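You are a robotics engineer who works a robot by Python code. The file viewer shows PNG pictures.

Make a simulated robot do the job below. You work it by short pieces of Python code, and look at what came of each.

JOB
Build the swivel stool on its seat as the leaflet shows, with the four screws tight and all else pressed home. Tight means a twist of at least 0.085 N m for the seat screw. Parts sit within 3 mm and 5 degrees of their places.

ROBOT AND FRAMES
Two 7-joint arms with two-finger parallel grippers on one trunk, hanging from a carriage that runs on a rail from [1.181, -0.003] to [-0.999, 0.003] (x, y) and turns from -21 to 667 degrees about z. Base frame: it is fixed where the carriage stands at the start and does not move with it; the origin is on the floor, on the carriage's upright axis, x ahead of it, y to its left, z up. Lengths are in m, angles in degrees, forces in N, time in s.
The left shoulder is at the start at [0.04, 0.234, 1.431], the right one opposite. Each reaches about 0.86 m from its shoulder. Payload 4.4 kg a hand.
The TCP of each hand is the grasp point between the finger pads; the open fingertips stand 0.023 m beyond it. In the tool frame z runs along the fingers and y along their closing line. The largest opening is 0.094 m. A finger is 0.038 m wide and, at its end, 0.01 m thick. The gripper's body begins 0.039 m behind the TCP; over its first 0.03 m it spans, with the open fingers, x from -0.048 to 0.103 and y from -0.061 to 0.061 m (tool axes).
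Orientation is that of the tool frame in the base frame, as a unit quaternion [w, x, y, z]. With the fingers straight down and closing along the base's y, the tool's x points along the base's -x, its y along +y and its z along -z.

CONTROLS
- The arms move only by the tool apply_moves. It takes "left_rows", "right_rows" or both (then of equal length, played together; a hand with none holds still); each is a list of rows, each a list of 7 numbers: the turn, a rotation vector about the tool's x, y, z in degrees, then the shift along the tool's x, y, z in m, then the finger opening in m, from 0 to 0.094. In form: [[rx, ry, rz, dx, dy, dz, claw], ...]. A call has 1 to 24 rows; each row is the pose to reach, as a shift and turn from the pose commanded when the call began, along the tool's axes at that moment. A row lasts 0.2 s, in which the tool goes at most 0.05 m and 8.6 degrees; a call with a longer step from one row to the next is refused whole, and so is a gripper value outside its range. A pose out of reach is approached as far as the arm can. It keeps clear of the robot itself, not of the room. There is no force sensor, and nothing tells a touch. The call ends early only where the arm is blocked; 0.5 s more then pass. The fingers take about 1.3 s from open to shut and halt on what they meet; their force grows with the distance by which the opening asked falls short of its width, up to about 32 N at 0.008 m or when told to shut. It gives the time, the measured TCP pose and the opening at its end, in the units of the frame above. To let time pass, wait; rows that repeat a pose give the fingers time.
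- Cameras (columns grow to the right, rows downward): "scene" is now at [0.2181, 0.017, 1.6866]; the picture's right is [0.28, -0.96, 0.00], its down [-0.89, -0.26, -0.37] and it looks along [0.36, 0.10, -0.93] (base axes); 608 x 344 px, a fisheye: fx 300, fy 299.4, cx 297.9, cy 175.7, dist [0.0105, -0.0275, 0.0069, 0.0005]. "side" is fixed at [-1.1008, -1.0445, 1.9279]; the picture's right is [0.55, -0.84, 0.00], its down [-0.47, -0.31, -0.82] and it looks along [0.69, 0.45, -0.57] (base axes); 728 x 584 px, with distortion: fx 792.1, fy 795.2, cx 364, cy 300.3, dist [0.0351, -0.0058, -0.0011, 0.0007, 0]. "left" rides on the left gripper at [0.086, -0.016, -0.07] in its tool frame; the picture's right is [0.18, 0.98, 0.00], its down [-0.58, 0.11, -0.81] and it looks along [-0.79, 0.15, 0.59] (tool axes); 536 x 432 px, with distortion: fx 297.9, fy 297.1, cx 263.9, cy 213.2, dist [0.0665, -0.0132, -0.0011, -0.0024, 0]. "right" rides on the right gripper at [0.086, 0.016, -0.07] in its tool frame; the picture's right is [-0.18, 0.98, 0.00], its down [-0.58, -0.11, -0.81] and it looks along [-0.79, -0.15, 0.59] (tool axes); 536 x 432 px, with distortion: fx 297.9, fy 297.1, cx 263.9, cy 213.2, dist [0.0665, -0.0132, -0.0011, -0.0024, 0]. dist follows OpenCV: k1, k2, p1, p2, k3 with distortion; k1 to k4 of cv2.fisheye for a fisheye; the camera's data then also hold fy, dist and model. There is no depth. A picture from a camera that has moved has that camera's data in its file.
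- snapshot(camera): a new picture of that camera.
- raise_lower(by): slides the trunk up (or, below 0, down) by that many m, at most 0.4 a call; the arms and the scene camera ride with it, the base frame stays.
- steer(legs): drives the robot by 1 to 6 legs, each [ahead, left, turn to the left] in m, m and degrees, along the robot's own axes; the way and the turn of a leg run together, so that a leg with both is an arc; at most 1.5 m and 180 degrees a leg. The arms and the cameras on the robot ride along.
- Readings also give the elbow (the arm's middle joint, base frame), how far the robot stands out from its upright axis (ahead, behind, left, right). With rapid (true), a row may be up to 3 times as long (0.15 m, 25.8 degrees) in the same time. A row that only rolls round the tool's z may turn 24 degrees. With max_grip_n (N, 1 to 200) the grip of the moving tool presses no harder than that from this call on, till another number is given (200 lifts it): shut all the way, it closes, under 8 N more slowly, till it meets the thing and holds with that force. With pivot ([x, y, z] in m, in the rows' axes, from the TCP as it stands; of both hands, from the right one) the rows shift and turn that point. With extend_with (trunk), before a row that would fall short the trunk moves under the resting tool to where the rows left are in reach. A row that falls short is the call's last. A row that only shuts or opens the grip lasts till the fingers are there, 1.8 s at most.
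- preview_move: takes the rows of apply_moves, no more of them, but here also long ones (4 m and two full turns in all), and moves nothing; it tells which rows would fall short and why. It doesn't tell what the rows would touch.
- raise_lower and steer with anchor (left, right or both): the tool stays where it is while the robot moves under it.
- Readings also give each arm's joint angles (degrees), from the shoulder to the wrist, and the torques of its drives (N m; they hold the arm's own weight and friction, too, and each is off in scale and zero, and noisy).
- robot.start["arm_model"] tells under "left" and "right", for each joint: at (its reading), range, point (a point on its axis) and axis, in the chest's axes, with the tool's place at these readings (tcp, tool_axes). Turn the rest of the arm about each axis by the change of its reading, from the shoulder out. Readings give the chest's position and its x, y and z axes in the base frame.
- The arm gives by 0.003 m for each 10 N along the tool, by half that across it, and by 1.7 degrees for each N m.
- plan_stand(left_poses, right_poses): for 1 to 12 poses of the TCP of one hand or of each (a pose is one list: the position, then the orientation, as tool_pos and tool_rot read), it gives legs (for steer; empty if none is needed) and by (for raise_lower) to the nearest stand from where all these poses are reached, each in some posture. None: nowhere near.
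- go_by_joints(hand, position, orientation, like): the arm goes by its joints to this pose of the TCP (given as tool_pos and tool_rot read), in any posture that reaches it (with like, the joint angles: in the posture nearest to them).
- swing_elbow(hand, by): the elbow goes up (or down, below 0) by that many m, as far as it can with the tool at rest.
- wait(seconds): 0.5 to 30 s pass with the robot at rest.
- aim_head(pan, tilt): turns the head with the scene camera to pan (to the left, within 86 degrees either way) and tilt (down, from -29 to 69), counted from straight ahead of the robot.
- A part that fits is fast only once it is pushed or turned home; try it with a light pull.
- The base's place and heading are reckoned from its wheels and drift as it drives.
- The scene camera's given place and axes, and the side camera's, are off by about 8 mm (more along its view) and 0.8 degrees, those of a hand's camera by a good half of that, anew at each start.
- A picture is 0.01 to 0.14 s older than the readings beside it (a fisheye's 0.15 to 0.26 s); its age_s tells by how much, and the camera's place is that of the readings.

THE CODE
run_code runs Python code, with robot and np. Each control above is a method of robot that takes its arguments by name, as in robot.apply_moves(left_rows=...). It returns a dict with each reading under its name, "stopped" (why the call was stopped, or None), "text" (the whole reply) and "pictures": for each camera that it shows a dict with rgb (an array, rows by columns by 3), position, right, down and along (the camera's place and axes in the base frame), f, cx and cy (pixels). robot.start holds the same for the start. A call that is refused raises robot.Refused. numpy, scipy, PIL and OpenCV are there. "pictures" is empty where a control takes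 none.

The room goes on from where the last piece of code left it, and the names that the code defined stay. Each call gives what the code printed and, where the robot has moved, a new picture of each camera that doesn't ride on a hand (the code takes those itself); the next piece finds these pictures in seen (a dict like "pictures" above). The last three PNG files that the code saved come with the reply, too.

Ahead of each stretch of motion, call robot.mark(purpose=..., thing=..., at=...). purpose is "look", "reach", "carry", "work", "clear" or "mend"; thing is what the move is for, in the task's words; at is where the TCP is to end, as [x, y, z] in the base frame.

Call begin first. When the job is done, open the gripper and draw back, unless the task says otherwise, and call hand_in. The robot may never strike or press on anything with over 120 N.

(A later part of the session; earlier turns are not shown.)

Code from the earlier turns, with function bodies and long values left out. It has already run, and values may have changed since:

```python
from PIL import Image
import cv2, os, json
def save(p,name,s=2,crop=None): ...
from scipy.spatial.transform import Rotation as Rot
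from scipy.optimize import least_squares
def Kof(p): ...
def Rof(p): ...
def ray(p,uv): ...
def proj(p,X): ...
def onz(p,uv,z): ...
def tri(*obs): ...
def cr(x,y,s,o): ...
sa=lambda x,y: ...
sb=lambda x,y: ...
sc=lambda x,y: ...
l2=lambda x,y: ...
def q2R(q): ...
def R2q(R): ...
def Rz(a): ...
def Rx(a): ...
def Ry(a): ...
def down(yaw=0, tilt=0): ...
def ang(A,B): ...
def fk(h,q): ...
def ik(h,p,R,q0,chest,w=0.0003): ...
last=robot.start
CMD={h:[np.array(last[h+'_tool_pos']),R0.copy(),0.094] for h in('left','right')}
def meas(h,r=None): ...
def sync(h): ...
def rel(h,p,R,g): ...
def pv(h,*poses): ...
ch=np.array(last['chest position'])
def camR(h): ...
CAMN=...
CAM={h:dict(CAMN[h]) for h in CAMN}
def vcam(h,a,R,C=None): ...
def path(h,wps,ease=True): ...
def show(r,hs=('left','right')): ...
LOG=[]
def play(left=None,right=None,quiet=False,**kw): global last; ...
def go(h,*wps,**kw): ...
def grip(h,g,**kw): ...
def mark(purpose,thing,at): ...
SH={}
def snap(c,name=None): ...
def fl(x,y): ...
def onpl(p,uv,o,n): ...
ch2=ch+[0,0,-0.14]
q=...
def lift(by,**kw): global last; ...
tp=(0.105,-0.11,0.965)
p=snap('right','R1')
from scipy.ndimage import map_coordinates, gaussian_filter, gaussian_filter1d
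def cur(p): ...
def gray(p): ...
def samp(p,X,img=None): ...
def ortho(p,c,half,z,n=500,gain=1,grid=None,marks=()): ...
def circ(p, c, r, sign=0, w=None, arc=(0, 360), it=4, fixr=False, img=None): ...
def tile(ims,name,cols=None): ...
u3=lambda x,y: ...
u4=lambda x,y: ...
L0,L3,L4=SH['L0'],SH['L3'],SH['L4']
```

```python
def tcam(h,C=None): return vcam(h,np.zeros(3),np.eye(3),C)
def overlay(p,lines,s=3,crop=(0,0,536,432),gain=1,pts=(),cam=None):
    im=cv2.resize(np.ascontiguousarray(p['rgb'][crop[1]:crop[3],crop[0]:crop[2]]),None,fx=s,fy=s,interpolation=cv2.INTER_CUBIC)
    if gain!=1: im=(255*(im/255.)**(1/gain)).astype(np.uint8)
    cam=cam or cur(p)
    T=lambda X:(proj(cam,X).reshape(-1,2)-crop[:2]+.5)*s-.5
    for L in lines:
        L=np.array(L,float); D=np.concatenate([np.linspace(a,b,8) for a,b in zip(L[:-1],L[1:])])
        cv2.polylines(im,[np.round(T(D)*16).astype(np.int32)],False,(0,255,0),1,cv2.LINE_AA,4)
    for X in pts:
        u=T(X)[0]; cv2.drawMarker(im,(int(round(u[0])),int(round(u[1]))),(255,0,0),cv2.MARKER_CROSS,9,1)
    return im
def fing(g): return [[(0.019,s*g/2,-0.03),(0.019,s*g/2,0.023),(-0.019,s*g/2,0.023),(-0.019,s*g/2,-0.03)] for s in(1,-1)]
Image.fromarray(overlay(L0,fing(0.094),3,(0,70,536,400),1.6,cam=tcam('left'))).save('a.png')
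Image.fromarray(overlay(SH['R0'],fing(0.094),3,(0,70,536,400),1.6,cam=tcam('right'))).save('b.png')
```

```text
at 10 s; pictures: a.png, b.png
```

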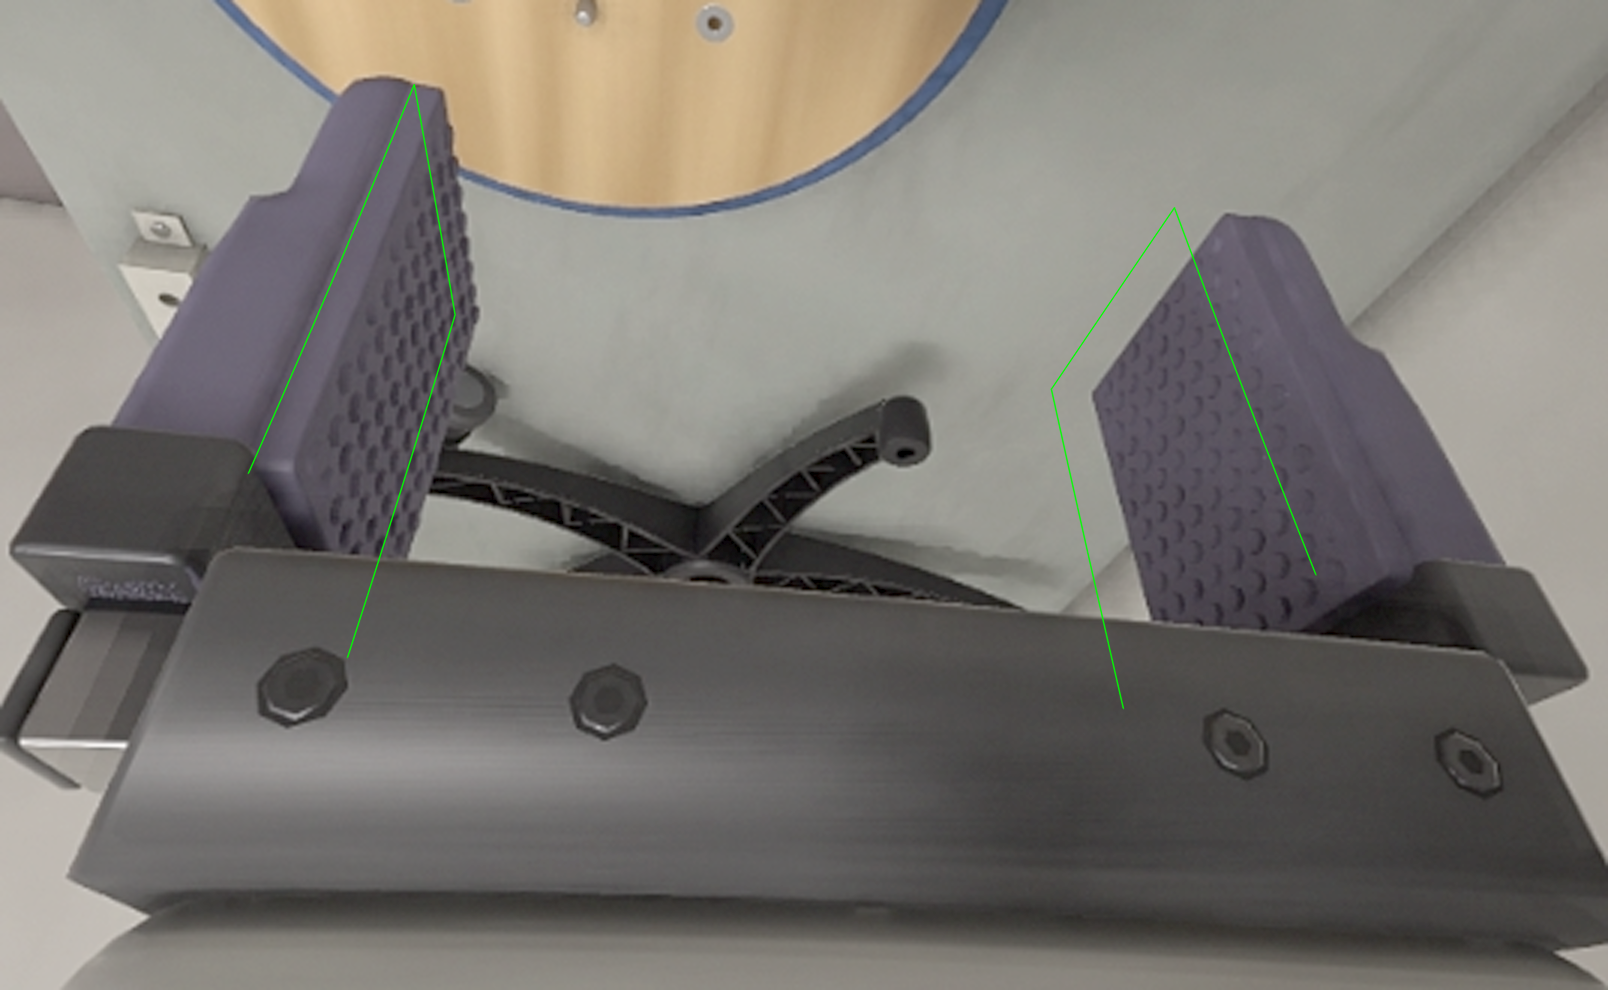

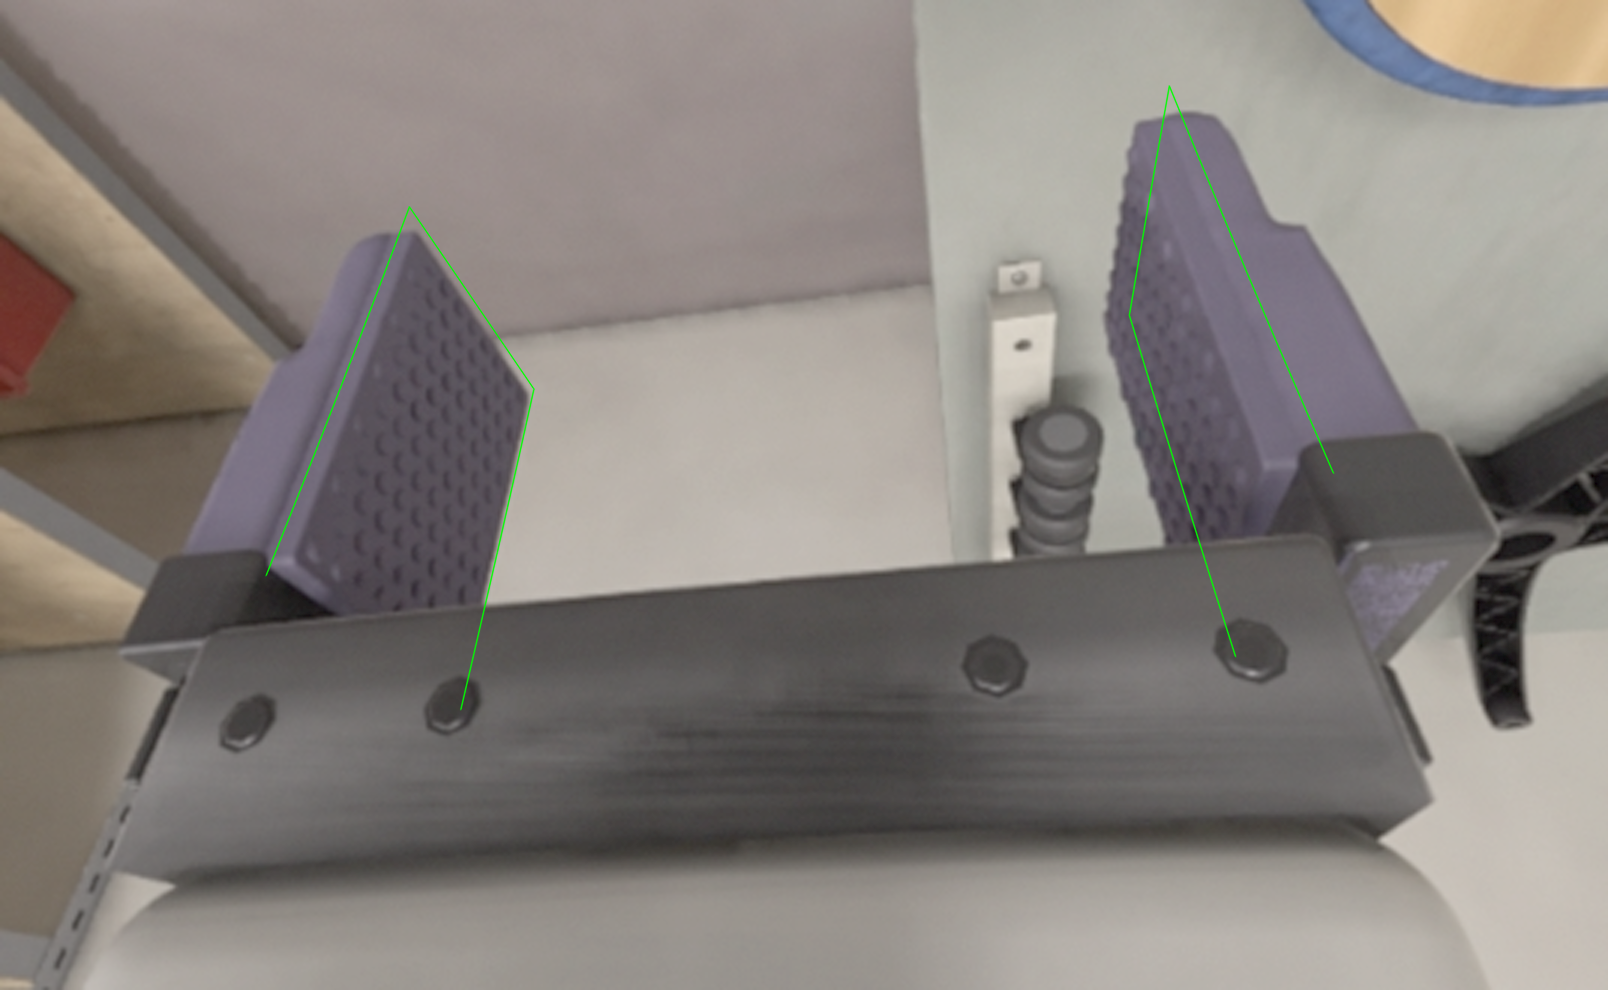

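```python
from scipy.sparse import lil_matrix
f3=lambda x,y:cr(x,y,3,(0,70))
# tool-fixed features: (hand, kind, side, opening, uv, sigma px)
TF=[('left','s2',-1,0,f3(302,686),.4),('left','s1',-1,0,f3(608,702),.4),('left','s1',1,0,f3(1236,743),.4),('left','s2',1,0,f3(1469,763),.4),
('right','s2',-1,0,f3(247,722),.4),('right','s1',-1,0,f3(453,705),.4),('right','s1',1,0,f3(995,665),.4),('right','s2',1,0,f3(1251,650),.4),
('left','near',-1,.094,f3(443,92),1),('left','far',-1,.094,f3(476,315),2),('left','near',1,.094,f3(1227,214),1),('left','far',1,.094,f3(1093,397),1),
('right','near',-1,.094,f3(416,232),1),('right','far',-1,.094,f3(531,399),1),('right','near',1,.094,f3(1135,124),1),('right','far',1,.094,f3(1108,322),2),
('left','near',-1,.085,u4(486,306),1),('left','far',-1,.085,u4(510,528),2),('left','near',1,.085,u4(1196,420),1),('left','far',1,.085,u4(1067,600),1),
('left','low',-1,0,f3(68,877),1),('right','low',-1,0,f3(108,868),1),('right','low',1,0,f3(1432,800),1),
('left','step',-1,.094,f3(250,197),1),('left','step',1,.094,f3(1385,353),1.5),('right','step',-1,.094,f3(297,350),1.5),('right','step',1,.094,f3(1307,227),1),('left','step',-1,.085,u4(303,416),1),('left','step',1,.085,u4(1348,558),1.5)]
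def tfeat(v,k,s,g):
    return {'s1':(v[0],s*v[1],v[3]),'s2':(v[0],s*v[2],v[3]),'near':(v[4],s*(g/2+v[6]),v[5]),'far':(-v[4],s*(g/2+v[6]),v[5]),'low':(v[7],s*v[8],v[9]),'step':(v[10],s*(g/2+v[11]),v[12])}[k]
TV0=np.array([0.025,0.022,0.042,-0.045,0.019,0.023,0.0,0.025,0.055,-0.062,0.019,0.014,0.003]);TVS=np.array([.02,.02,.02,.02,.0004,.0004,.0004,.02,.02,.02,.002,.02,.02])
OBS=[]
def ob(im,name,uv,s=.6): 
    global OBS
    OBS=[o for o in OBS if not(o[0]==im and o[1]==name)]+[(im,name,tuple(uv),s)]
for n,a,b in [('hA',(517,181),(573,456)),('hB',(728,220),(897,501)),('hP',(773,92),(972,348)),('sock',(646,111),(770,411)),('cornA',(481,213),(517,493)),('cornB',(752,262),(932,548)),('rackc',(200,109),(61,369))]:
    ob('L3',n,u3(*a));ob('L4',n,u4(*b))
for n,a,b in [('i3',(632,594),(476,155)),('i4',(491,583),(302,128))]: ob('L3',n,u3(*a));ob('L0',n,l2(*b))
ob('L3','i1',u3(654,493));ob('L3','i2',u3(485,478));ob('L3','w3',u3(96,160));ob('side0','w3',sa(1043,292));ob('scene0','w3',sc(770,880))
for n,a in [('i1',(173,659)),('i2',(307,707)),('i3',(262,577)),('i4',(393,620)),('rb',(778,625)),('rh',(802,577)),('bc',(1142,312))]: ob('side0',n,sb(*a))
for n,a in [('sock',(636,177)),('cornB',(622,129)),('cornA',(800,203)),('hA',(758,210)),('hP',(566,197)),('cornC',(472,258)),('hC',(513,246)),('rk3',(925,315))]: ob('side0',n,sa(*a))
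ob('L4','cornC',u4(1175,11));ob('L4','hC',u4(1051,107));ob('L3','rk3',u3(126,13))
for n,a in [('i1',(566,713)),('i2',(660,732)),('sock',(551,915)),('rb',(843,511)),('rh',(851,482)),('bc',(886,183)),('cornB',(505,831)),('cornA',(626,858)),('cornC',(465,962))]: ob('scene0',n,sc(*a))
ob('L0','rb',l2(107,293),1);ob('L0','rh',l2(113,339));ob('R0','rb',l2(680,325),1);ob('R0','rh',l2(682,369));ob('R1','rb',l2(708,456),1);ob('R1','rh',l2(710,504))
ob('L1','lf1',fl(632,790));ob('L2','lf1',fl(476,726));ob('L3','lf1',u3(1296,390));ob('L1','lf2',fl(962,857));ob('L2','lf2',fl(797,699));ob('L1','lf3',fl(993,470));ob('L2','lf3',fl(790,374));ob('L1','lf4',fl(700,428));ob('L2','lf4',fl(505,377))
ob('L3','lf5',u3(1154,282));ob('L4','lf5',u4(1548,581))
PLANES=[['i1','i2','i3','i4'],['hA','hB','hP','hC','cornA','cornB','cornC']]
FIX={}
def fproj(p,c):
    # c: camera coordinates (n,3)
    x=c[:,0]/c[:,2];y=c[:,1]/c[:,2];r2=x*x+y*y;d=p['dist']
    if p['model']=='fisheye':
        r=np.sqrt(r2);t=np.arctan(r);k=t*(1+d[0]*t**2+d[1]*t**4+d[2]*t**6+d[3]*t**8)/r;X=x*k;Y=y*k
    else:
        k=1+d[0]*r2+d[1]*r2**2+d[4]*r2**3;X=x*k+2*d[2]*x*y+d[3]*(r2+2*x*x);Y=y*k+d[2]*(r2+2*y*y)+2*d[3]*x*y
    return np.c_[p['f']*X+p['cx'],p['fy']*Y+p['cy']]
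rv=lambda v:cv2.Rodrigues(np.array(v,float))[0]
PT={};BAX={}
def BA(verbose=True):
    global TV
    names=sorted({o[1] for o in OBS if sum(x[1]==o[1] for x in OBS)>1}); obs=[o for o in OBS if o[1] in names]
    ims=sorted({o[0] for o in obs}); cams=['left','right','side','scene']
    X0=np.array([PT[n] if n in PT else tri(*[(cur(SH[o[0]]),o[2]) for o in obs if o[1]==n])[0] for n in names])
    x0=np.r_[np.concatenate([BAX.get(c,np.zeros(6)) for c in cams]),BAX.get('tv',TV0),np.zeros(6*len(ims)),X0.ravel()]
    byim={i:([names.index(o[1]) for o in obs if o[0]==i],np.array([o[2] for o in obs if o[0]==i]),np.array([o[3] for o in obs if o[0]==i])) for i in ims}
    def un(x): return x[:24].reshape(4,6),x[24:37],x[37:37+6*len(ims)].reshape(-1,6),x[37+6*len(ims):].reshape(-1,3)
    def pose(i,C,d):
        p=SH[i]
        if 'hand' in p:
            h=p['hand'];c=C[cams.index(h)];R=rv(d[3:])@p['Rt'];return p['tcp']+d[:3]+R@(CAMN[h]['t']+c[:3]),R@rv(c[3:])@CAMN[h]['R']
        c=C[2] if p['model']=='radial' else C[3];R=Rof(p)
        return p['position']+R@c[:3]+(d[:3] if p['model']!='radial' else 0),R@rv(c[3:])
    def f(x,parts=False):
        C,tv,D,X=un(x);out=[];pr={}
        for k,i in enumerate(ims):
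            o,R=pose(i,C,D[k]);idx,uv,s=byim[i];e=fproj(SH[i],(X[idx]-o)@R)-uv;out.append((e/s[:,None]).ravel());pr[i]=e
        for h in('left','right'):
            c=C[cams.index(h)];T=[t for t in TF if t[0]==h]
            e=fproj(SH['L0'],(np.array([tfeat(tv,*t[1:4]) for t in T])-CAMN[h]['t']-c[:3])@(rv(c[3:])@CAMN[h]['R']))-np.array([t[4] for t in T]);out.append((e/np.array([t[5] for t in T])[:,None]).ravel());pr['tf'+h]=e
        out+=[(C[:2]/([.004]*3+[.008]*3)).ravel(),(C[2:]/([.008]*3+[.014]*3)).ravel(),(tv-TV0)/TVS,(D/([.0005]*3+[.001]*3)).ravel()]
        for pl in PLANES:
            z=np.array([X[names.index(n),2] for n in pl if n in names]); 
            if len(z)>1: out.append((z-z.mean())/.0002)
        for n,(ax,v,s) in FIX.items():
            if n in names: out.append([(X[names.index(n),ax]-v)/s])
        return pr if parts else np.concatenate(out)
    s=least_squares(f,x0,loss='soft_l1',f_scale=2,x_scale=1e-3,max_nfev=40)
    C,TV,D,X=un(s.x);BAX['tv']=TV
    for k,c in enumerate(cams): BAX[c]=C[k]
    for k,h in enumerate(cams[:2]): CAM[h]=dict(t=CAMN[h]['t']+C[k,:3],R=rv(C[k,3:])@CAMN[h]['R'])
    for n,x in zip(names,X): PT[n]=x
    cov=np.linalg.inv(s.jac.T@s.jac);sd=np.sqrt(np.diag(cov))
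    for k,c in enumerate(cams): print(c,np.round(C[k,:3]*1e3,1),np.round(np.degrees(C[k,3:]),2),'sd',np.round(sd[6*k:6*k+3]*1e3,1),np.round(np.degrees(sd[6*k+3:6*k+6]),2))
    print('tv',np.round(TV*1e3,1),'cost',s.cost,len(s.fun)-len(s.x))
    pr=f(s.x,True)
    for k,i in enumerate(ims):
        SH[i]['dpose']=D[k]
        if verbose: print(i,np.round(D[k,:3]*1e3,1),{names[j]:round(float(np.linalg.norm(e)),1) for j,e in zip(byim[i][0],pr[i]) if np.linalg.norm(e)>.7})
    if verbose: print({k:np.round(np.linalg.norm(pr[k],axis=1),1) for k in('tfleft','tfright')})
def cur(p):
    if 'hand' in p:
        d=p.get('dpose',np.zeros(6)); return {**p,**vcam(p['hand'],p['tcp']+d[:3],rv(d[3:])@p['Rt'])} if gray(p) is not None else p
    if p.get('_fixed'): return p
    c=BAX.get('side' if p['model']=='radial' else 'scene',np.zeros(6));R=Rof(p);R2=R@rv(c[3:]);gray(p)
    return {**p,'position':p['position']+R@c[:3],'right':R2[:,0],'down':R2[:,1],'along':R2[:,2],'_fixed':True}
BA()
for n in PT: print(n,PT[n])
```

```text
left [-2.5 -4.4  2. ] [0.04 0.32 0.14] sd [0.7 0.3 0.8] [0.06 0.19 0.1 ]
right [ 6.5  2.5 -3.3] [-0.05 -0.07 -0.2 ] sd [0.8 0.3 0.8] [0.08 0.24 0.15]
side [ 3.6 -2.8  5.4] [-0.05 -0.24 -0.31] sd [6.8 6.7 5.7] [0.19 0.19 0.18]
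scene [ 1.5 -0.1 -1.4] [-0.34 -0.12  0.49] sd [6.1 5.8 4.4] [0.31 0.34 0.25]
tv [ 26.2  21.7  39.5 -47.7  18.6  22.9   0.8  25.7  47.1 -57.9  18.3  13.5   1.8] cost 29.806963610074437 134
L0 [ 0.1 -0.1  0.1] {}
L1 [ 0.1 -0.  -0.4] {}
L2 [-0.1 -0.1  0.1] {}
L3 [-0.3  0.1 -0. ] {}
L4 [0.1 0.2 0.1] {}
R0 [0.1 0.  0.1] {}
R1 [-0.   0.  -0.1] {}
scene0 [-0. -0.  0.] {'cornB': 1.0, 'cornC': 1.2}
side0 [-0. -0.  0.] {'hC': 0.9}
{'tfleft': array([0.1, 0.2, 0.3, 0.1, 0.6, 1.8, 0.2, 0.5, 0.6, 2.1, 0.9, 0.8, 0.4, 0.2, 1.1, 0.2, 0.9]), 'tfright': array([0.3, 0.1, 0.1, 0. , 0.2, 0.7, 0.5, 2.2, 0.8, 0.5, 6.7, 0.8])}
bc [ 1.3248 -0.4112  0.6787]
cornA [ 0.2406 -0.1804  0.6837]
cornB [ 0.2411 -0.0408  0.6837]
cornC [ 0.0811 -0.0415  0.6837]
hA [ 0.221  -0.1628  0.6837]
hB [ 0.2214 -0.0589  0.6837]
hC [ 0.1016 -0.0586  0.6838]
hP [ 0.1616 -0.0546  0.6837]
i1 [ 0.3764 -0.0691  0.7355]
i2 [ 0.3806 -0.1727  0.7355]
i3 [ 0.4966 -0.0645  0.7355]
i4 [ 0.5004 -0.1681  0.7355]
lf1 [0.2132 0.2069 0.7684]
lf2 [0.2919 0.1998 0.7755]
lf3 [0.2931 0.2491 0.8443]
lf4 [0.2142 0.2456 0.8455]
lf5 [0.2148 0.17   0.6896]
rackc [ 0.2169 -0.2978  0.6836]
rb [ 0.7132 -0.3625  0.685 ]
rh [ 0.7482 -0.3624  0.706 ]
rk3 [ 0.1803 -0.3099  0.6928]
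sock [ 0.1614 -0.1104  0.723 ]
w3 [ 0.2516 -0.3516  0.6814]
at 10 s; pictures: none, as the robot has not moved
```

```python
OFF={'left':np.array([0.0012,-0.0004,0.0027]),'right':np.array([-0.0007,-0.0008,0.0003])}
def goT(h,*wps,**kw):   # waypoints in true coordinates
    return go(h,*[((np.array(w[0])-OFF[h]) if w[0] is not None else None,)+tuple(w[1:]) for w in wps],**kw)
def pathT(h,wps): return path(h,[((np.array(w[0])-OFF[h]) if w[0] is not None else None,)+tuple(w[1:]) for w in wps])
def look(h,name,k=0.6):
    p=snap(h,name); o=p['tcp']-CMD[h][0]; OFF[h]=OFF[h]*(1-k)+k*o
    print(name,'tcp',p['tcp'],'off',np.round(o*1e3,1),'cam-meas',np.round((p['tcp_cam']-p['tcp_meas'])*1e3,1)); return p
tp=np.array([0.1614,-0.1106,0.7155])
mark('reach','seat plate',tp)
goT('left',(tp+[-0.004,0,0.04],down(0.25),0.082),(tp,down(0.25),0.082,0.025))
p=look('left','L5'); save(p,'a.png',2.5,(0,0,536,290))
```

```text
STOPPED t: 11.4
left_tool_pos: [0.162, -0.1167, 0.7441]
left_tool_rot: [-0.002, 0.003, 0.999, -0.034]
left_gripper_width: 0.0821
left_joint angles: [-11.7, -6.6, -56.4, 93.0, -10.9, -88.8, 54.8]
left_joint torques: [0.77, -9.46, -0.69, 7.15, -0.13, -0.4, 0.26]
left_elbow: [-0.0169, 0.1662, 0.9246]
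right_tool_pos: [0.4132, -0.4447, 0.8575]
right_tool_rot: [0.0, 0.0, 1.0, 0.0]
right_gripper_width: 0.0937
right_joint angles: [3.7, 42.2, -6.7, 98.1, 42.5, -95.2, 10.4]
right_joint torques: [10.25, 12.38, 6.28, 4.96, -0.12, 0.15, -0.07]
right_elbow: [0.0908, -0.4853, 1.0141]
left joints allow a turn about the tool's z of: [310.0, -10.0]
trunk travel left (down, up): [-0.43, 0.34]
robot x, y, heading: [0.0007, -0.0008, 0.0]
stands out: [0.462, 0.094, 0.298, 0.559]
chest position: [0.0005, 0.0006, 1.2902]
chest axes: [[1.0, 0.0, -0.0001], [0.0, 1.0, 0.0], [0.0001, 0.0, 1.0]]
head pan, tilt: [16.3, 68.2]
stopped in row 6 (left hand): the arm was blocked; the commanded pose is now the measured one
Traceback (most recent call last):
  File "code17", line 11, in <module>
    goT('left',(tp+[-0.004,0,0.04],down(0.25),0.082),(tp,down(0.25),0.082,0.025))
    ~~~^^^^^^^^^^^^^^^^^^^^^^^^^^^^^^^^^^^^^^^^^^^^^^^^^^^^^^^^^^^^^^^^^^^^^^^^^^
  File "code17", line 4, in goT
    return go(h,*[((np.array(w[0])-OFF[h]) if w[0] is not None else None,)+tuple(w[1:]) for w in wps],**kw)
  File "code8", line 53, in go
    def go(h,*wps,**kw): return play(**{h:path(h,wps)},**kw)
                                ~~~~^^^^^^^^^^^^^^^^^^^^^^^^
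  File "code8", line 48, in play
    raise RuntimeError('stopped')
RuntimeError: stopped
at 11 s; pictures: scene, side
```

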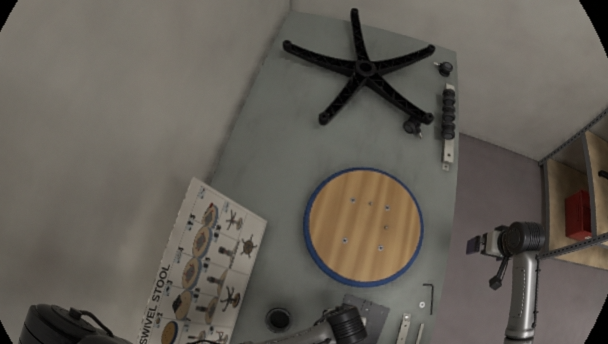

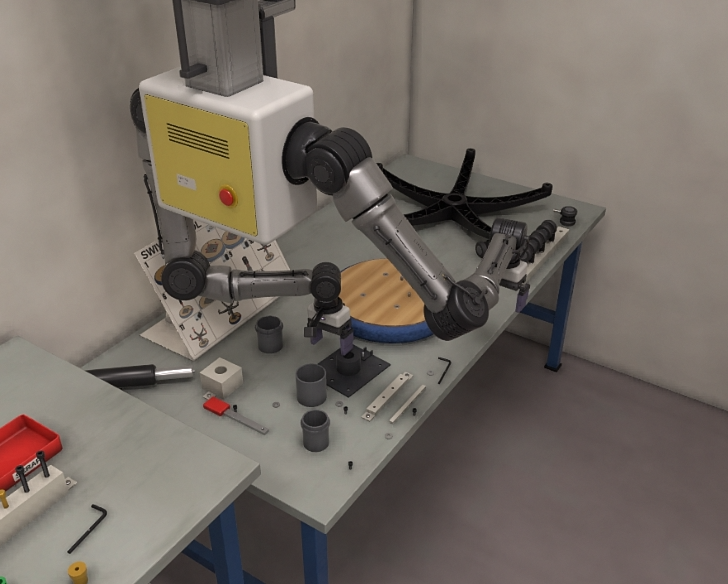

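```python
p=snap('left','L5'); save(p,'a.png',2.5,(0,0,536,330)); print(p['tcp_cam'],p['tcp_meas'])
s=snap('side','side1'); save(s,'b.png',6,(240,260,430,420))
sc_=snap('scene','scene2'); save(sc_,'c.png',6,(250,260,450,344))
print({k:v for k,v in last.items() if k not in('pictures','text')})
```

```text
[ 0.1619 -0.1176  0.7444] [ 0.162  -0.1167  0.7441]
{'stopped': 'stopped in row 6 (left hand): the arm was blocked; the commanded pose is now the measured one', 't': 11.4, 'left_tool_pos': [0.162, -0.1167, 0.7441], 'left_tool_rot': [-0.002, 0.003, 0.999, -0.034], 'left_gripper_width': 0.0821, 'left_joint angles': [-11.7, -6.6, -56.4, 93.0, -10.9, -88.8, 54.8], 'left_joint torques': [0.77, -9.46, -0.69, 7.15, -0.13, -0.4, 0.26], 'left_elbow': [-0.0169, 0.1662, 0.9246], 'right_tool_pos': [0.4132, -0.4447, 0.8575], 'right_tool_rot': [0.0, 0.0, 1.0, 0.0], 'right_gripper_width': 0.0937, 'right_joint angles': [3.7, 42.2, -6.7, 98.1, 42.5, -95.2, 10.4], 'right_joint torques': [10.25, 12.38, 6.28, 4.96, -0.12, 0.15, -0.07], 'right_elbow': [0.0908, -0.4853, 1.0141], "left joints allow a turn about the tool's z of": [310.0, -10.0], 'trunk travel left (down, up)': [-0.43, 0.34], 'robot x, y, heading': [0.0007, -0.0008, 0.0], 'stands out': [0.462, 0.094, 0.298, 0.559], 'chest position': [0.0005, 0.0006, 1.2902], 'chest axes': [[1.0, 0.0, -0.0001], [0.0, 1.0, 0.0], [0.0001, 0.0, 1.0]], 'head pan, tilt': [16.3, 68.2], 'stopped in row 6 (left hand)': 'the arm was blocked; the commanded pose is now the measured one'}
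at 11 s; pictures: a.png, b.png, c.png
```

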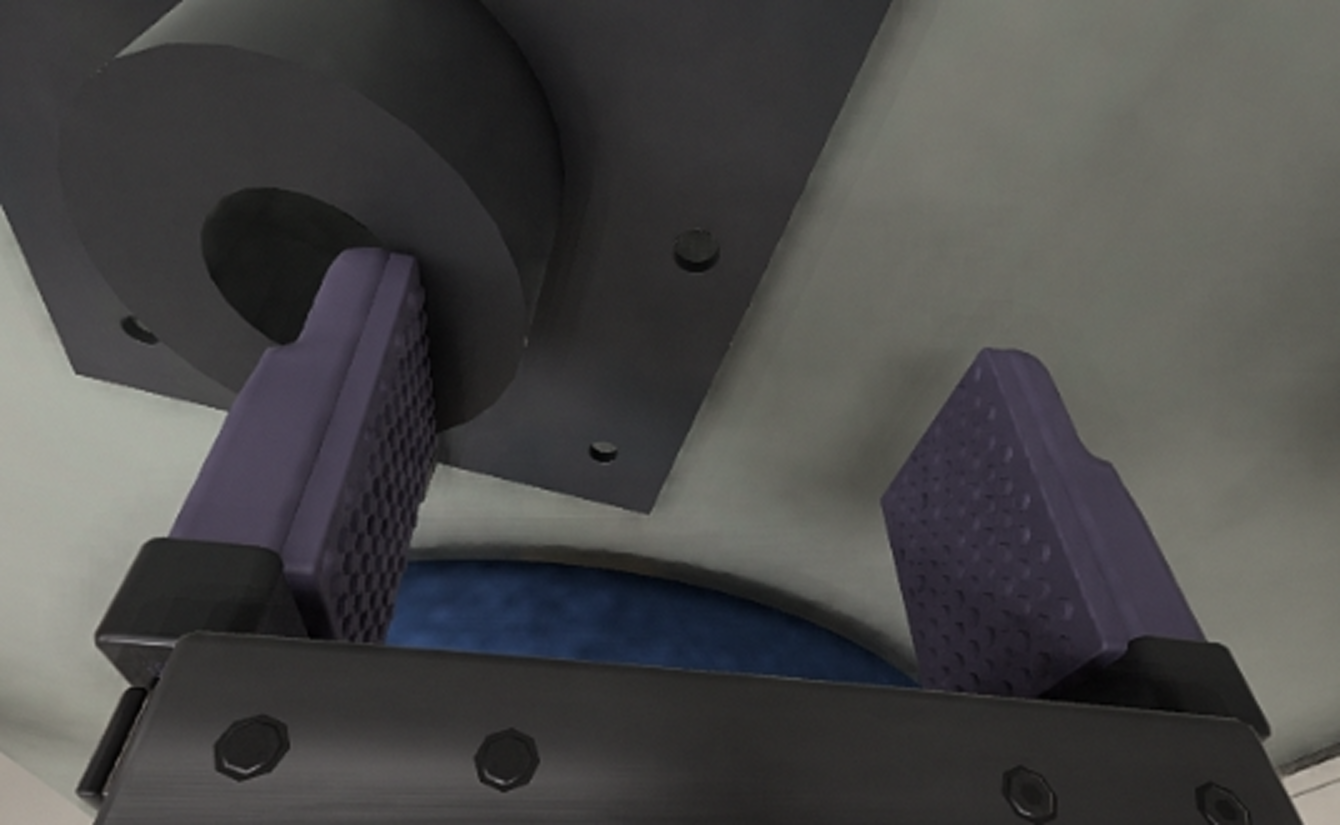

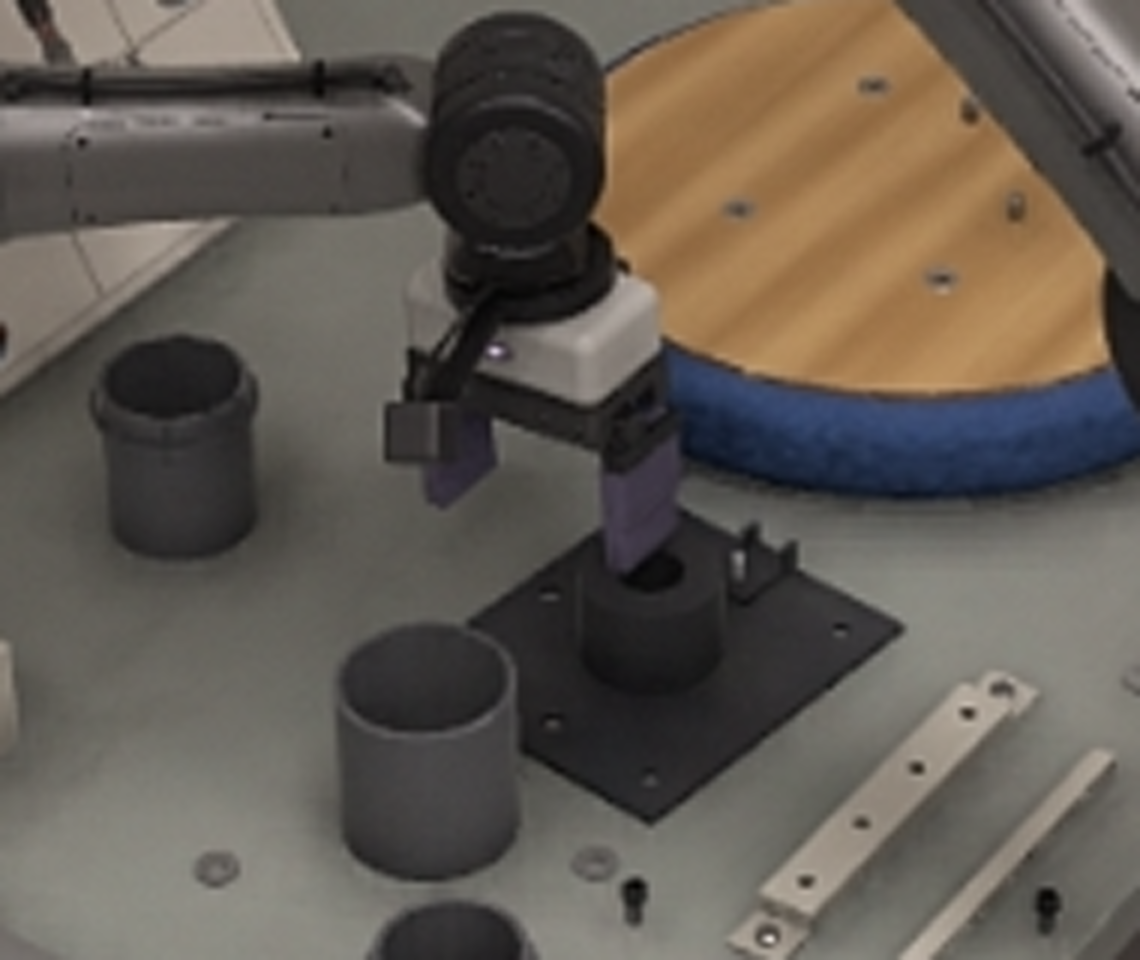

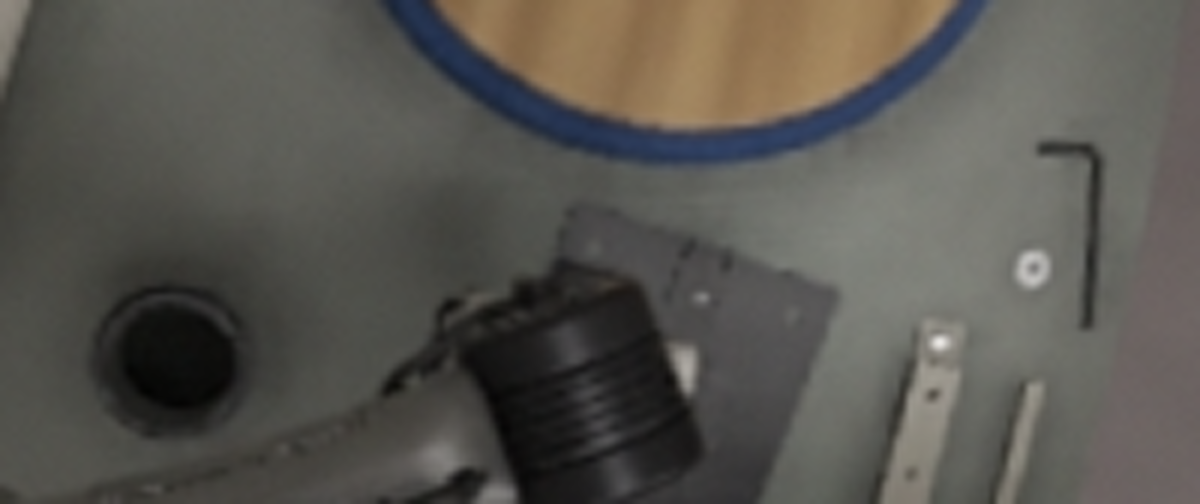

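```python
PM={'hA':(0.06,-0.052),'hB':(0.06,0.052),'hC':(-0.06,0.052),'hD':(-0.06,-0.052),'hP':(0,0.056),'hQ':(-0.06,0),'cornA':(.08,-.07),'cornB':(.08,.07),'cornC':(-.08,.07),'cornD':(-.08,-.07)}
def fit2(A,B):
    A=np.array(A)[:,:2];B=np.array(B)[:,:2];a=A-A.mean(0);b=B-B.mean(0)
    th=np.arctan2((a[:,0]*b[:,1]-a[:,1]*b[:,0]).sum(),(a*b).sum());R=Rz(np.degrees(th))[:2,:2]
    t=B.mean(0)-R@A.mean(0);return t,float(np.degrees(th)),np.round(np.linalg.norm(A@R.T+t-B,axis=1)*1e3,2)
p=cur(SH['L5'])
W={n:onz(p,u3(*uv),0.6837) for n,uv in [('hP',(696,249)),('hB',(603,451)),('cornB',(650,513)),('cornA',(77,373))]}
print(W,fit2([PM[n] for n in W],list(W.values())))
p=cur(SH['L4'])
for n in ['hA','hB','hC','hP','hQ']:
    c=np.r_[np.array([0.1614,-0.1106])+PM[n],0.6837]; print(n,circ(p,c,0.004))
print(circ(p,(0.1614,-0.1106,0.723),0.014),circ(cur(SH['L3']),(0.1614,-0.1106,0.723),0.014))
print(circ(p,(0.1614,-0.1106,0.723),0.03,w=.003))
```

```text
{'hP': array([ 0.1578, -0.1198,  0.6837]), 'hB': array([ 0.217 , -0.131 ,  0.6837]), 'cornB': array([ 0.2385, -0.1154,  0.6837]), 'cornA': array([ 0.2216, -0.2528,  0.6837])} (array([ 0.1509, -0.1749]), -6.93008782311169, array([0.54, 0.52, 0.37, 1.23]))
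hA (array([ 0.2215, -0.163 ,  0.6837]), 0.00354, 0.09, array([190.3901, 151.7906]))
hB (array([ 0.2218, -0.0588,  0.6837]), 0.00361, 0.11, array([298.7378, 167.0172]))
hC (array([ 0.1018, -0.0584,  0.6837]), 0.00379, 0.07, array([350.1607,  35.9   ]))
hP (array([ 0.1618, -0.0547,  0.6837]), 0.00443, 0.06, array([323.7267, 115.6995]))
hQ (array([ 0.1009, -0.1105,  0.6837]), 0.00393, 0.1, array([272.4481,  18.2424]))
(array([ 0.1623, -0.1103,  0.723 ]), 0.01419, 0.08, array([256.2691, 137.6839])) (array([ 0.162 , -0.1103,  0.723 ]), 0.01417, 0.09, array([257.9609,  44.6568]))
(array([ 0.1622, -0.1104,  0.723 ]), 0.03005, 0.11, array([256.1556, 137.6407]))
at 11 s; pictures: none, as the robot has not moved
```

```python
OFF['left']=np.zeros(3)
tp=np.array([0.151,-0.175,0.7155])
mark('mend','seat plate',tp+[0,0,0.048])
goT('left',(CMD['left'][0]+[0,0,0.022],down(3),0.086,0.03),(tp+[0,0,0.048],down(25),0.086))
p=look('left','L6',1); save(p,'a.png',2.5,(0,0,536,290))
print(circ(p,(0.151,-0.175,0.723),0.014))
```

```text
left pos [ 0.1509 -0.1751  0.7642] err [-0.1 -0.1  0.7] rot [0.9 0.3 0.2] grip 0.0859 q [11.1, -8.8, -83.7, 83.8, 10.2, -94.6, 109.5] elb [0.1133, 0.146, 0.9366] tq [4.23, -11.34, 3.29, 8.21, -0.07, -0.23, 0.25]
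t 14.1 chest [0.0003, -0.0005, 1.2929] stopped None
L6 tcp [ 0.1509 -0.1748  0.7642] off [-0.1  0.2  0.7] cam-meas [-0.1  0.5 -0. ]
(array([ 0.1527, -0.1744,  0.723 ]), 0.01436, 0.03, array([271.5452, 134.4901]))
at 14 s; pictures: scene, side, a.png
```

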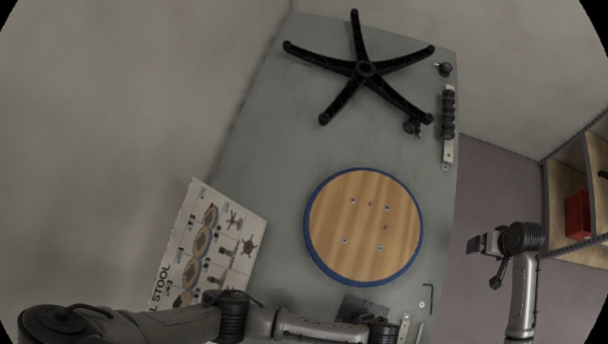

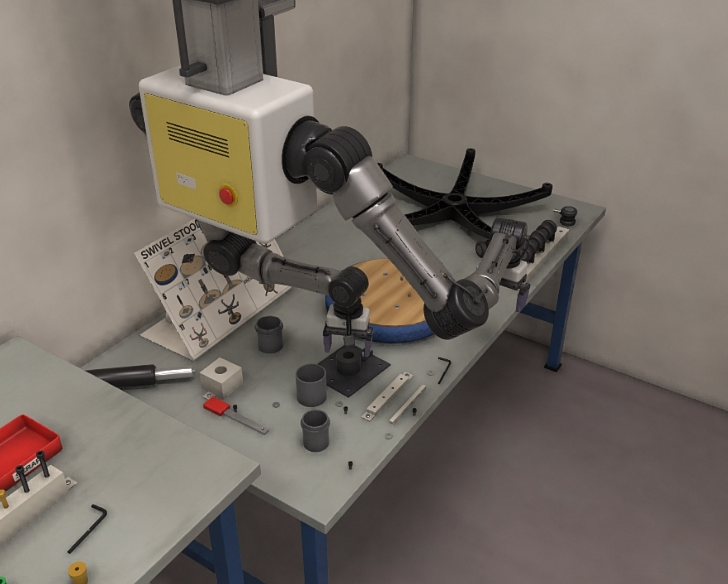

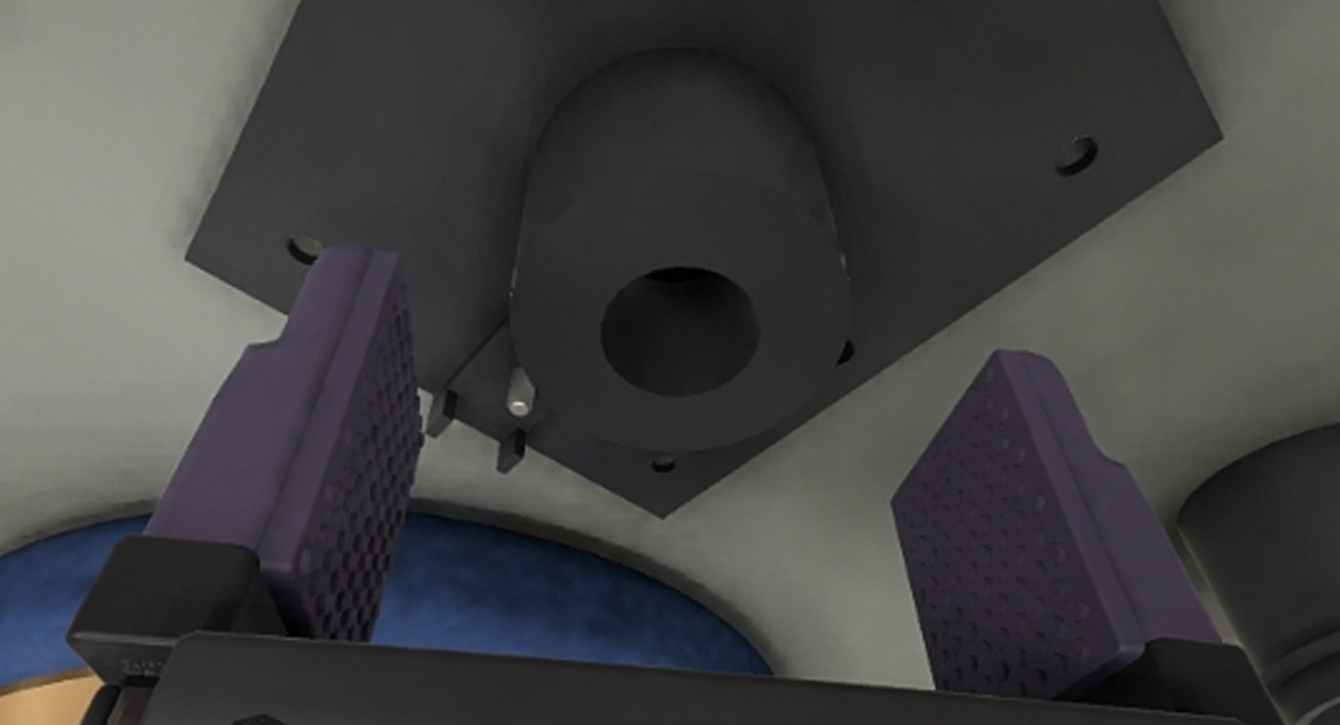

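```python
def look(h,name,k=0.6,rs=True):
    p=snap(h,name); o=p['tcp']-CMD[h][0]; OFF[h]=OFF[h]*(1-k)+k*o
    e=np.round(np.degrees(Rot.from_matrix(p['Rt']@CMD[h][1].T).as_rotvec()),2)
    if rs and np.linalg.norm(e)>0.15: CMD[h][1]=p['Rt'].copy()
    print(name,'tcp',p['tcp'],'off',np.round(o*1e3,1),'cam-meas',np.round((p['tcp_cam']-p['tcp_meas'])*1e3,1),'rot',e); return p
CMD['left'][1]=SH['L6']['Rt'].copy()
tp=np.array([0.1515,-0.175,0.7155])
mark('reach','seat plate',tp)
goT('left',(tp,down(25),0.076,0.018))
p=look('left','L7'); c=circ(p,(0.1515,-0.175,0.723),0.014); print(c)
if np.linalg.norm(c[0][:2]-tp[:2])<0.005:
    grip('left',0.0)
    p=look('left','L8',0,False); print(circ(p,(0.1515,-0.175,0.723),0.014))
save(p,'a.png',2.5,(0,0,536,290))
```

```text
left pos [ 0.1507 -0.1753  0.7378] err [-0.9 -0.1 23. ] rot [ 0.5 -0.   0.3] grip 0.0941 q [12.3, -8.6, -86.0, 79.5, 11.7, -89.5, 111.0] elb [0.1209, 0.1496, 0.9385] tq [4.4, -12.28, 3.04, 7.73, -0.09, -0.2, 0.2]
t 15.2 chest [0.0006, 0.0001, 1.2941] stopped None
L7 tcp [ 0.1501 -0.1747  0.7387] off [-1.5  0.5 23.9] cam-meas [-1.2  1.2  1.9] rot [ 0.52 -0.02  0.16]
(array([ 0.1512, -0.1752,  0.723 ]), 0.01419, 0.05, array([273.1233, 174.172 ]))
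left pos [ 0.1507 -0.1756  0.7379] err [-0.9 -0.4 23.1] rot [-0.   0.   0.1] grip 0.0596 q [12.3, -8.7, -86.0, 79.5, 11.7, -89.4, 111.0] elb [0.1209, 0.1496, 0.9385] tq [4.47, -12.18, 3.37, 7.9, -0.04, -0.12, 0.31]
t 16.4 chest [0.0006, 0.0001, 1.2941] stopped None
L8 tcp [ 0.15   -0.175   0.7388] off [-1.6  0.2 24. ] cam-meas [-1.3  1.3  1.8] rot [-0.01 -0.   -0.  ]
(array([ 0.1509, -0.1746,  0.723 ]), 0.01422, 0.04, array([275.1908, 174.5928]))
at 16 s; pictures: scene, side, a.png
```

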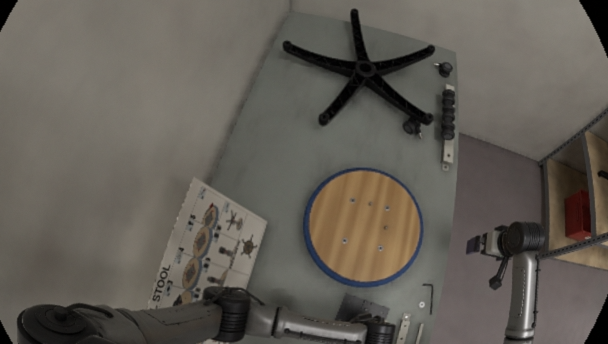

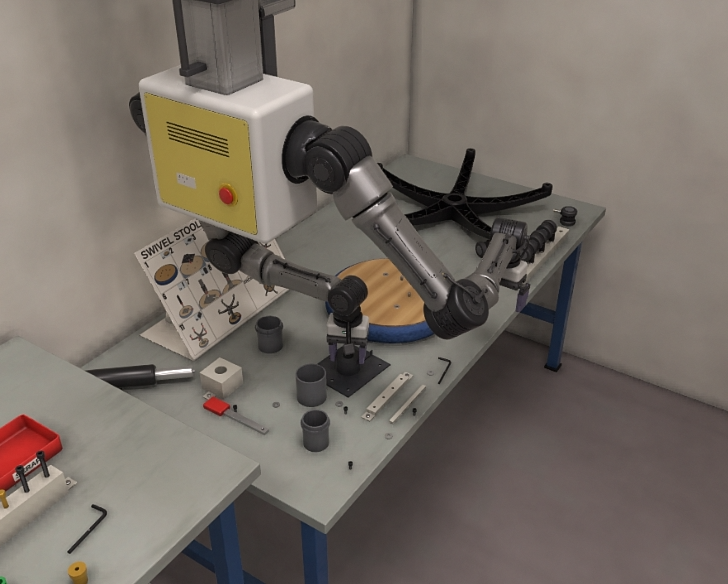

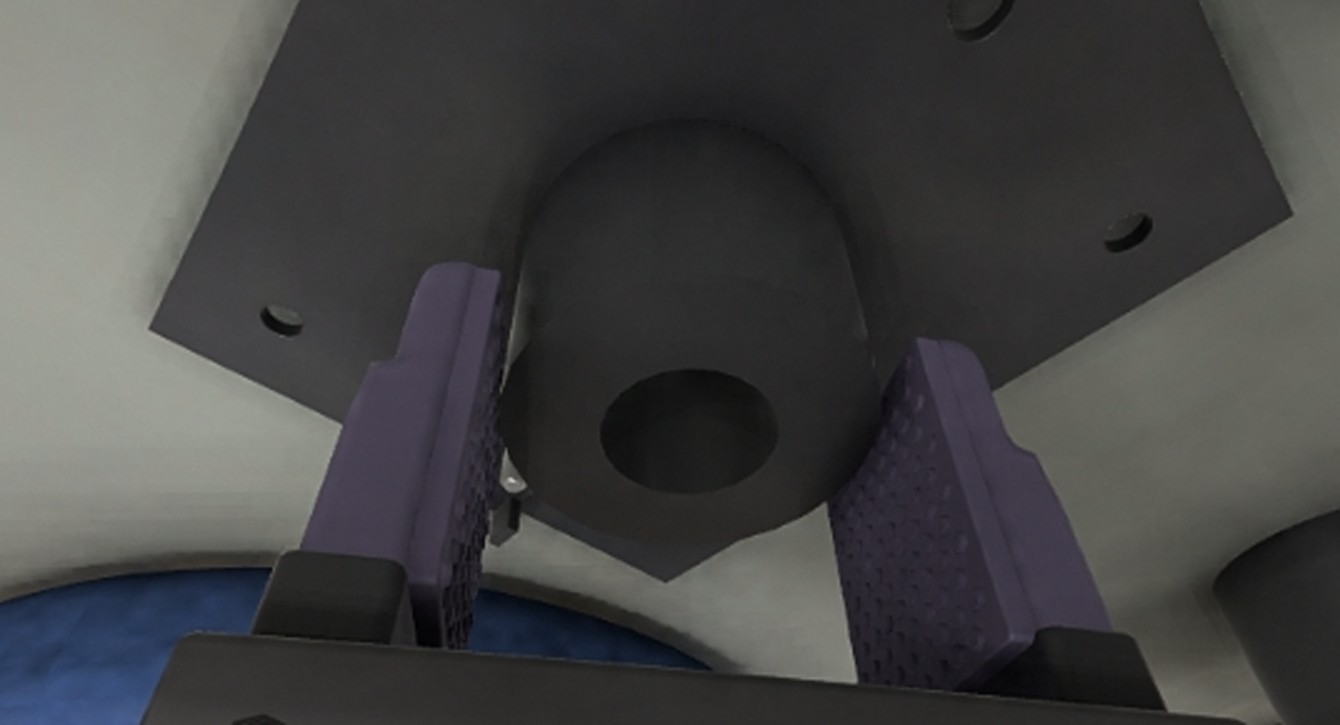

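```python
for l in LOG[-3:]: print(l[0]['text'].split('right_elbow')[1]); print('---')
```

```text
: [0.0863, -0.4816, 1.0143]
left joints allow a turn about the tool's z of: [10.0, 0.0]
trunk travel left (down, up): [-0.43, 0.34]
robot x, y, heading: [0.0006, -0.0008, 0.0]
stands out: [0.462, 0.094, 0.3, 0.559]
chest position: [0.0003, -0.0005, 1.2929]
chest axes: [[1.0, 0.0, 0.0], [0.0, 1.0, 0.0001], [0.0, -0.0001, 1.0]]
head pan, tilt: [16.3, 68.2]
---
: [0.0891, -0.4838, 1.0155]
left joints allow a turn about the tool's z of: [0.0, 0.0]
trunk travel left (down, up): [-0.43, 0.34]
robot x, y, heading: [0.0006, -0.0008, 0.0]
stands out: [0.462, 0.094, 0.3, 0.559]
chest position: [0.0006, 0.0001, 1.2941]
chest axes: [[1.0, 0.0, 0.0], [0.0, 1.0, 0.0], [0.0, 0.0, 1.0]]
head pan, tilt: [16.3, 68.2]
---
: [0.0891, -0.4838, 1.0155]
left joints allow a turn about the tool's z of: [0.0, 0.0]
trunk travel left (down, up): [-0.43, 0.34]
robot x, y, heading: [0.0006, -0.0008, 0.0]
stands out: [0.462, 0.094, 0.3, 0.559]
chest position: [0.0006, 0.0001, 1.2941]
chest axes: [[1.0, 0.0, 0.0], [0.0, 1.0, 0.0], [0.0, 0.0, 1.0]]
head pan, tilt: [16.3, 68.2]
---
at 16 s; pictures: none, as the robot has not moved
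```

```python
for rows in ([[0,0,0,0,0,0,0]],[[0,0,0,0,0,0.02,0]],[[0,0,0,0,0,-0.03,0]],[[0,0,0,0,0,-0.08,0],[0,0,171,-0.29,-0.07,-0.1,0]]):
    r=robot.preview_move(left_rows=rows); print(rows,r['text'])
```

```text
[[0, 0, 0, 0, 0, 0, 0]] every row is in reach
[[0, 0, 0, 0, 0, 0.02, 0]] left hand would fall short: row 1 (row 1: the arm would meet the robot's body; short by 0.02 m and 0.0 degrees; another posture of the arm reaches the last pose; with extend_with the robot looks for a place from which the rows are in reach)
[[0, 0, 0, 0, 0, -0.03, 0]] every row is in reach
[[0, 0, 0, 0, 0, -0.08, 0], [0, 0, 171, -0.29, -0.07, -0.1, 0]] left hand would fall short: row 1 (row 1: the arm would meet the robot's body; short by 0.006 m and 0.0 degrees; another posture of the arm reaches the last pose; with extend_with the robot looks for a place from which the rows are in reach)
at 16 s; pictures: scene, side
```

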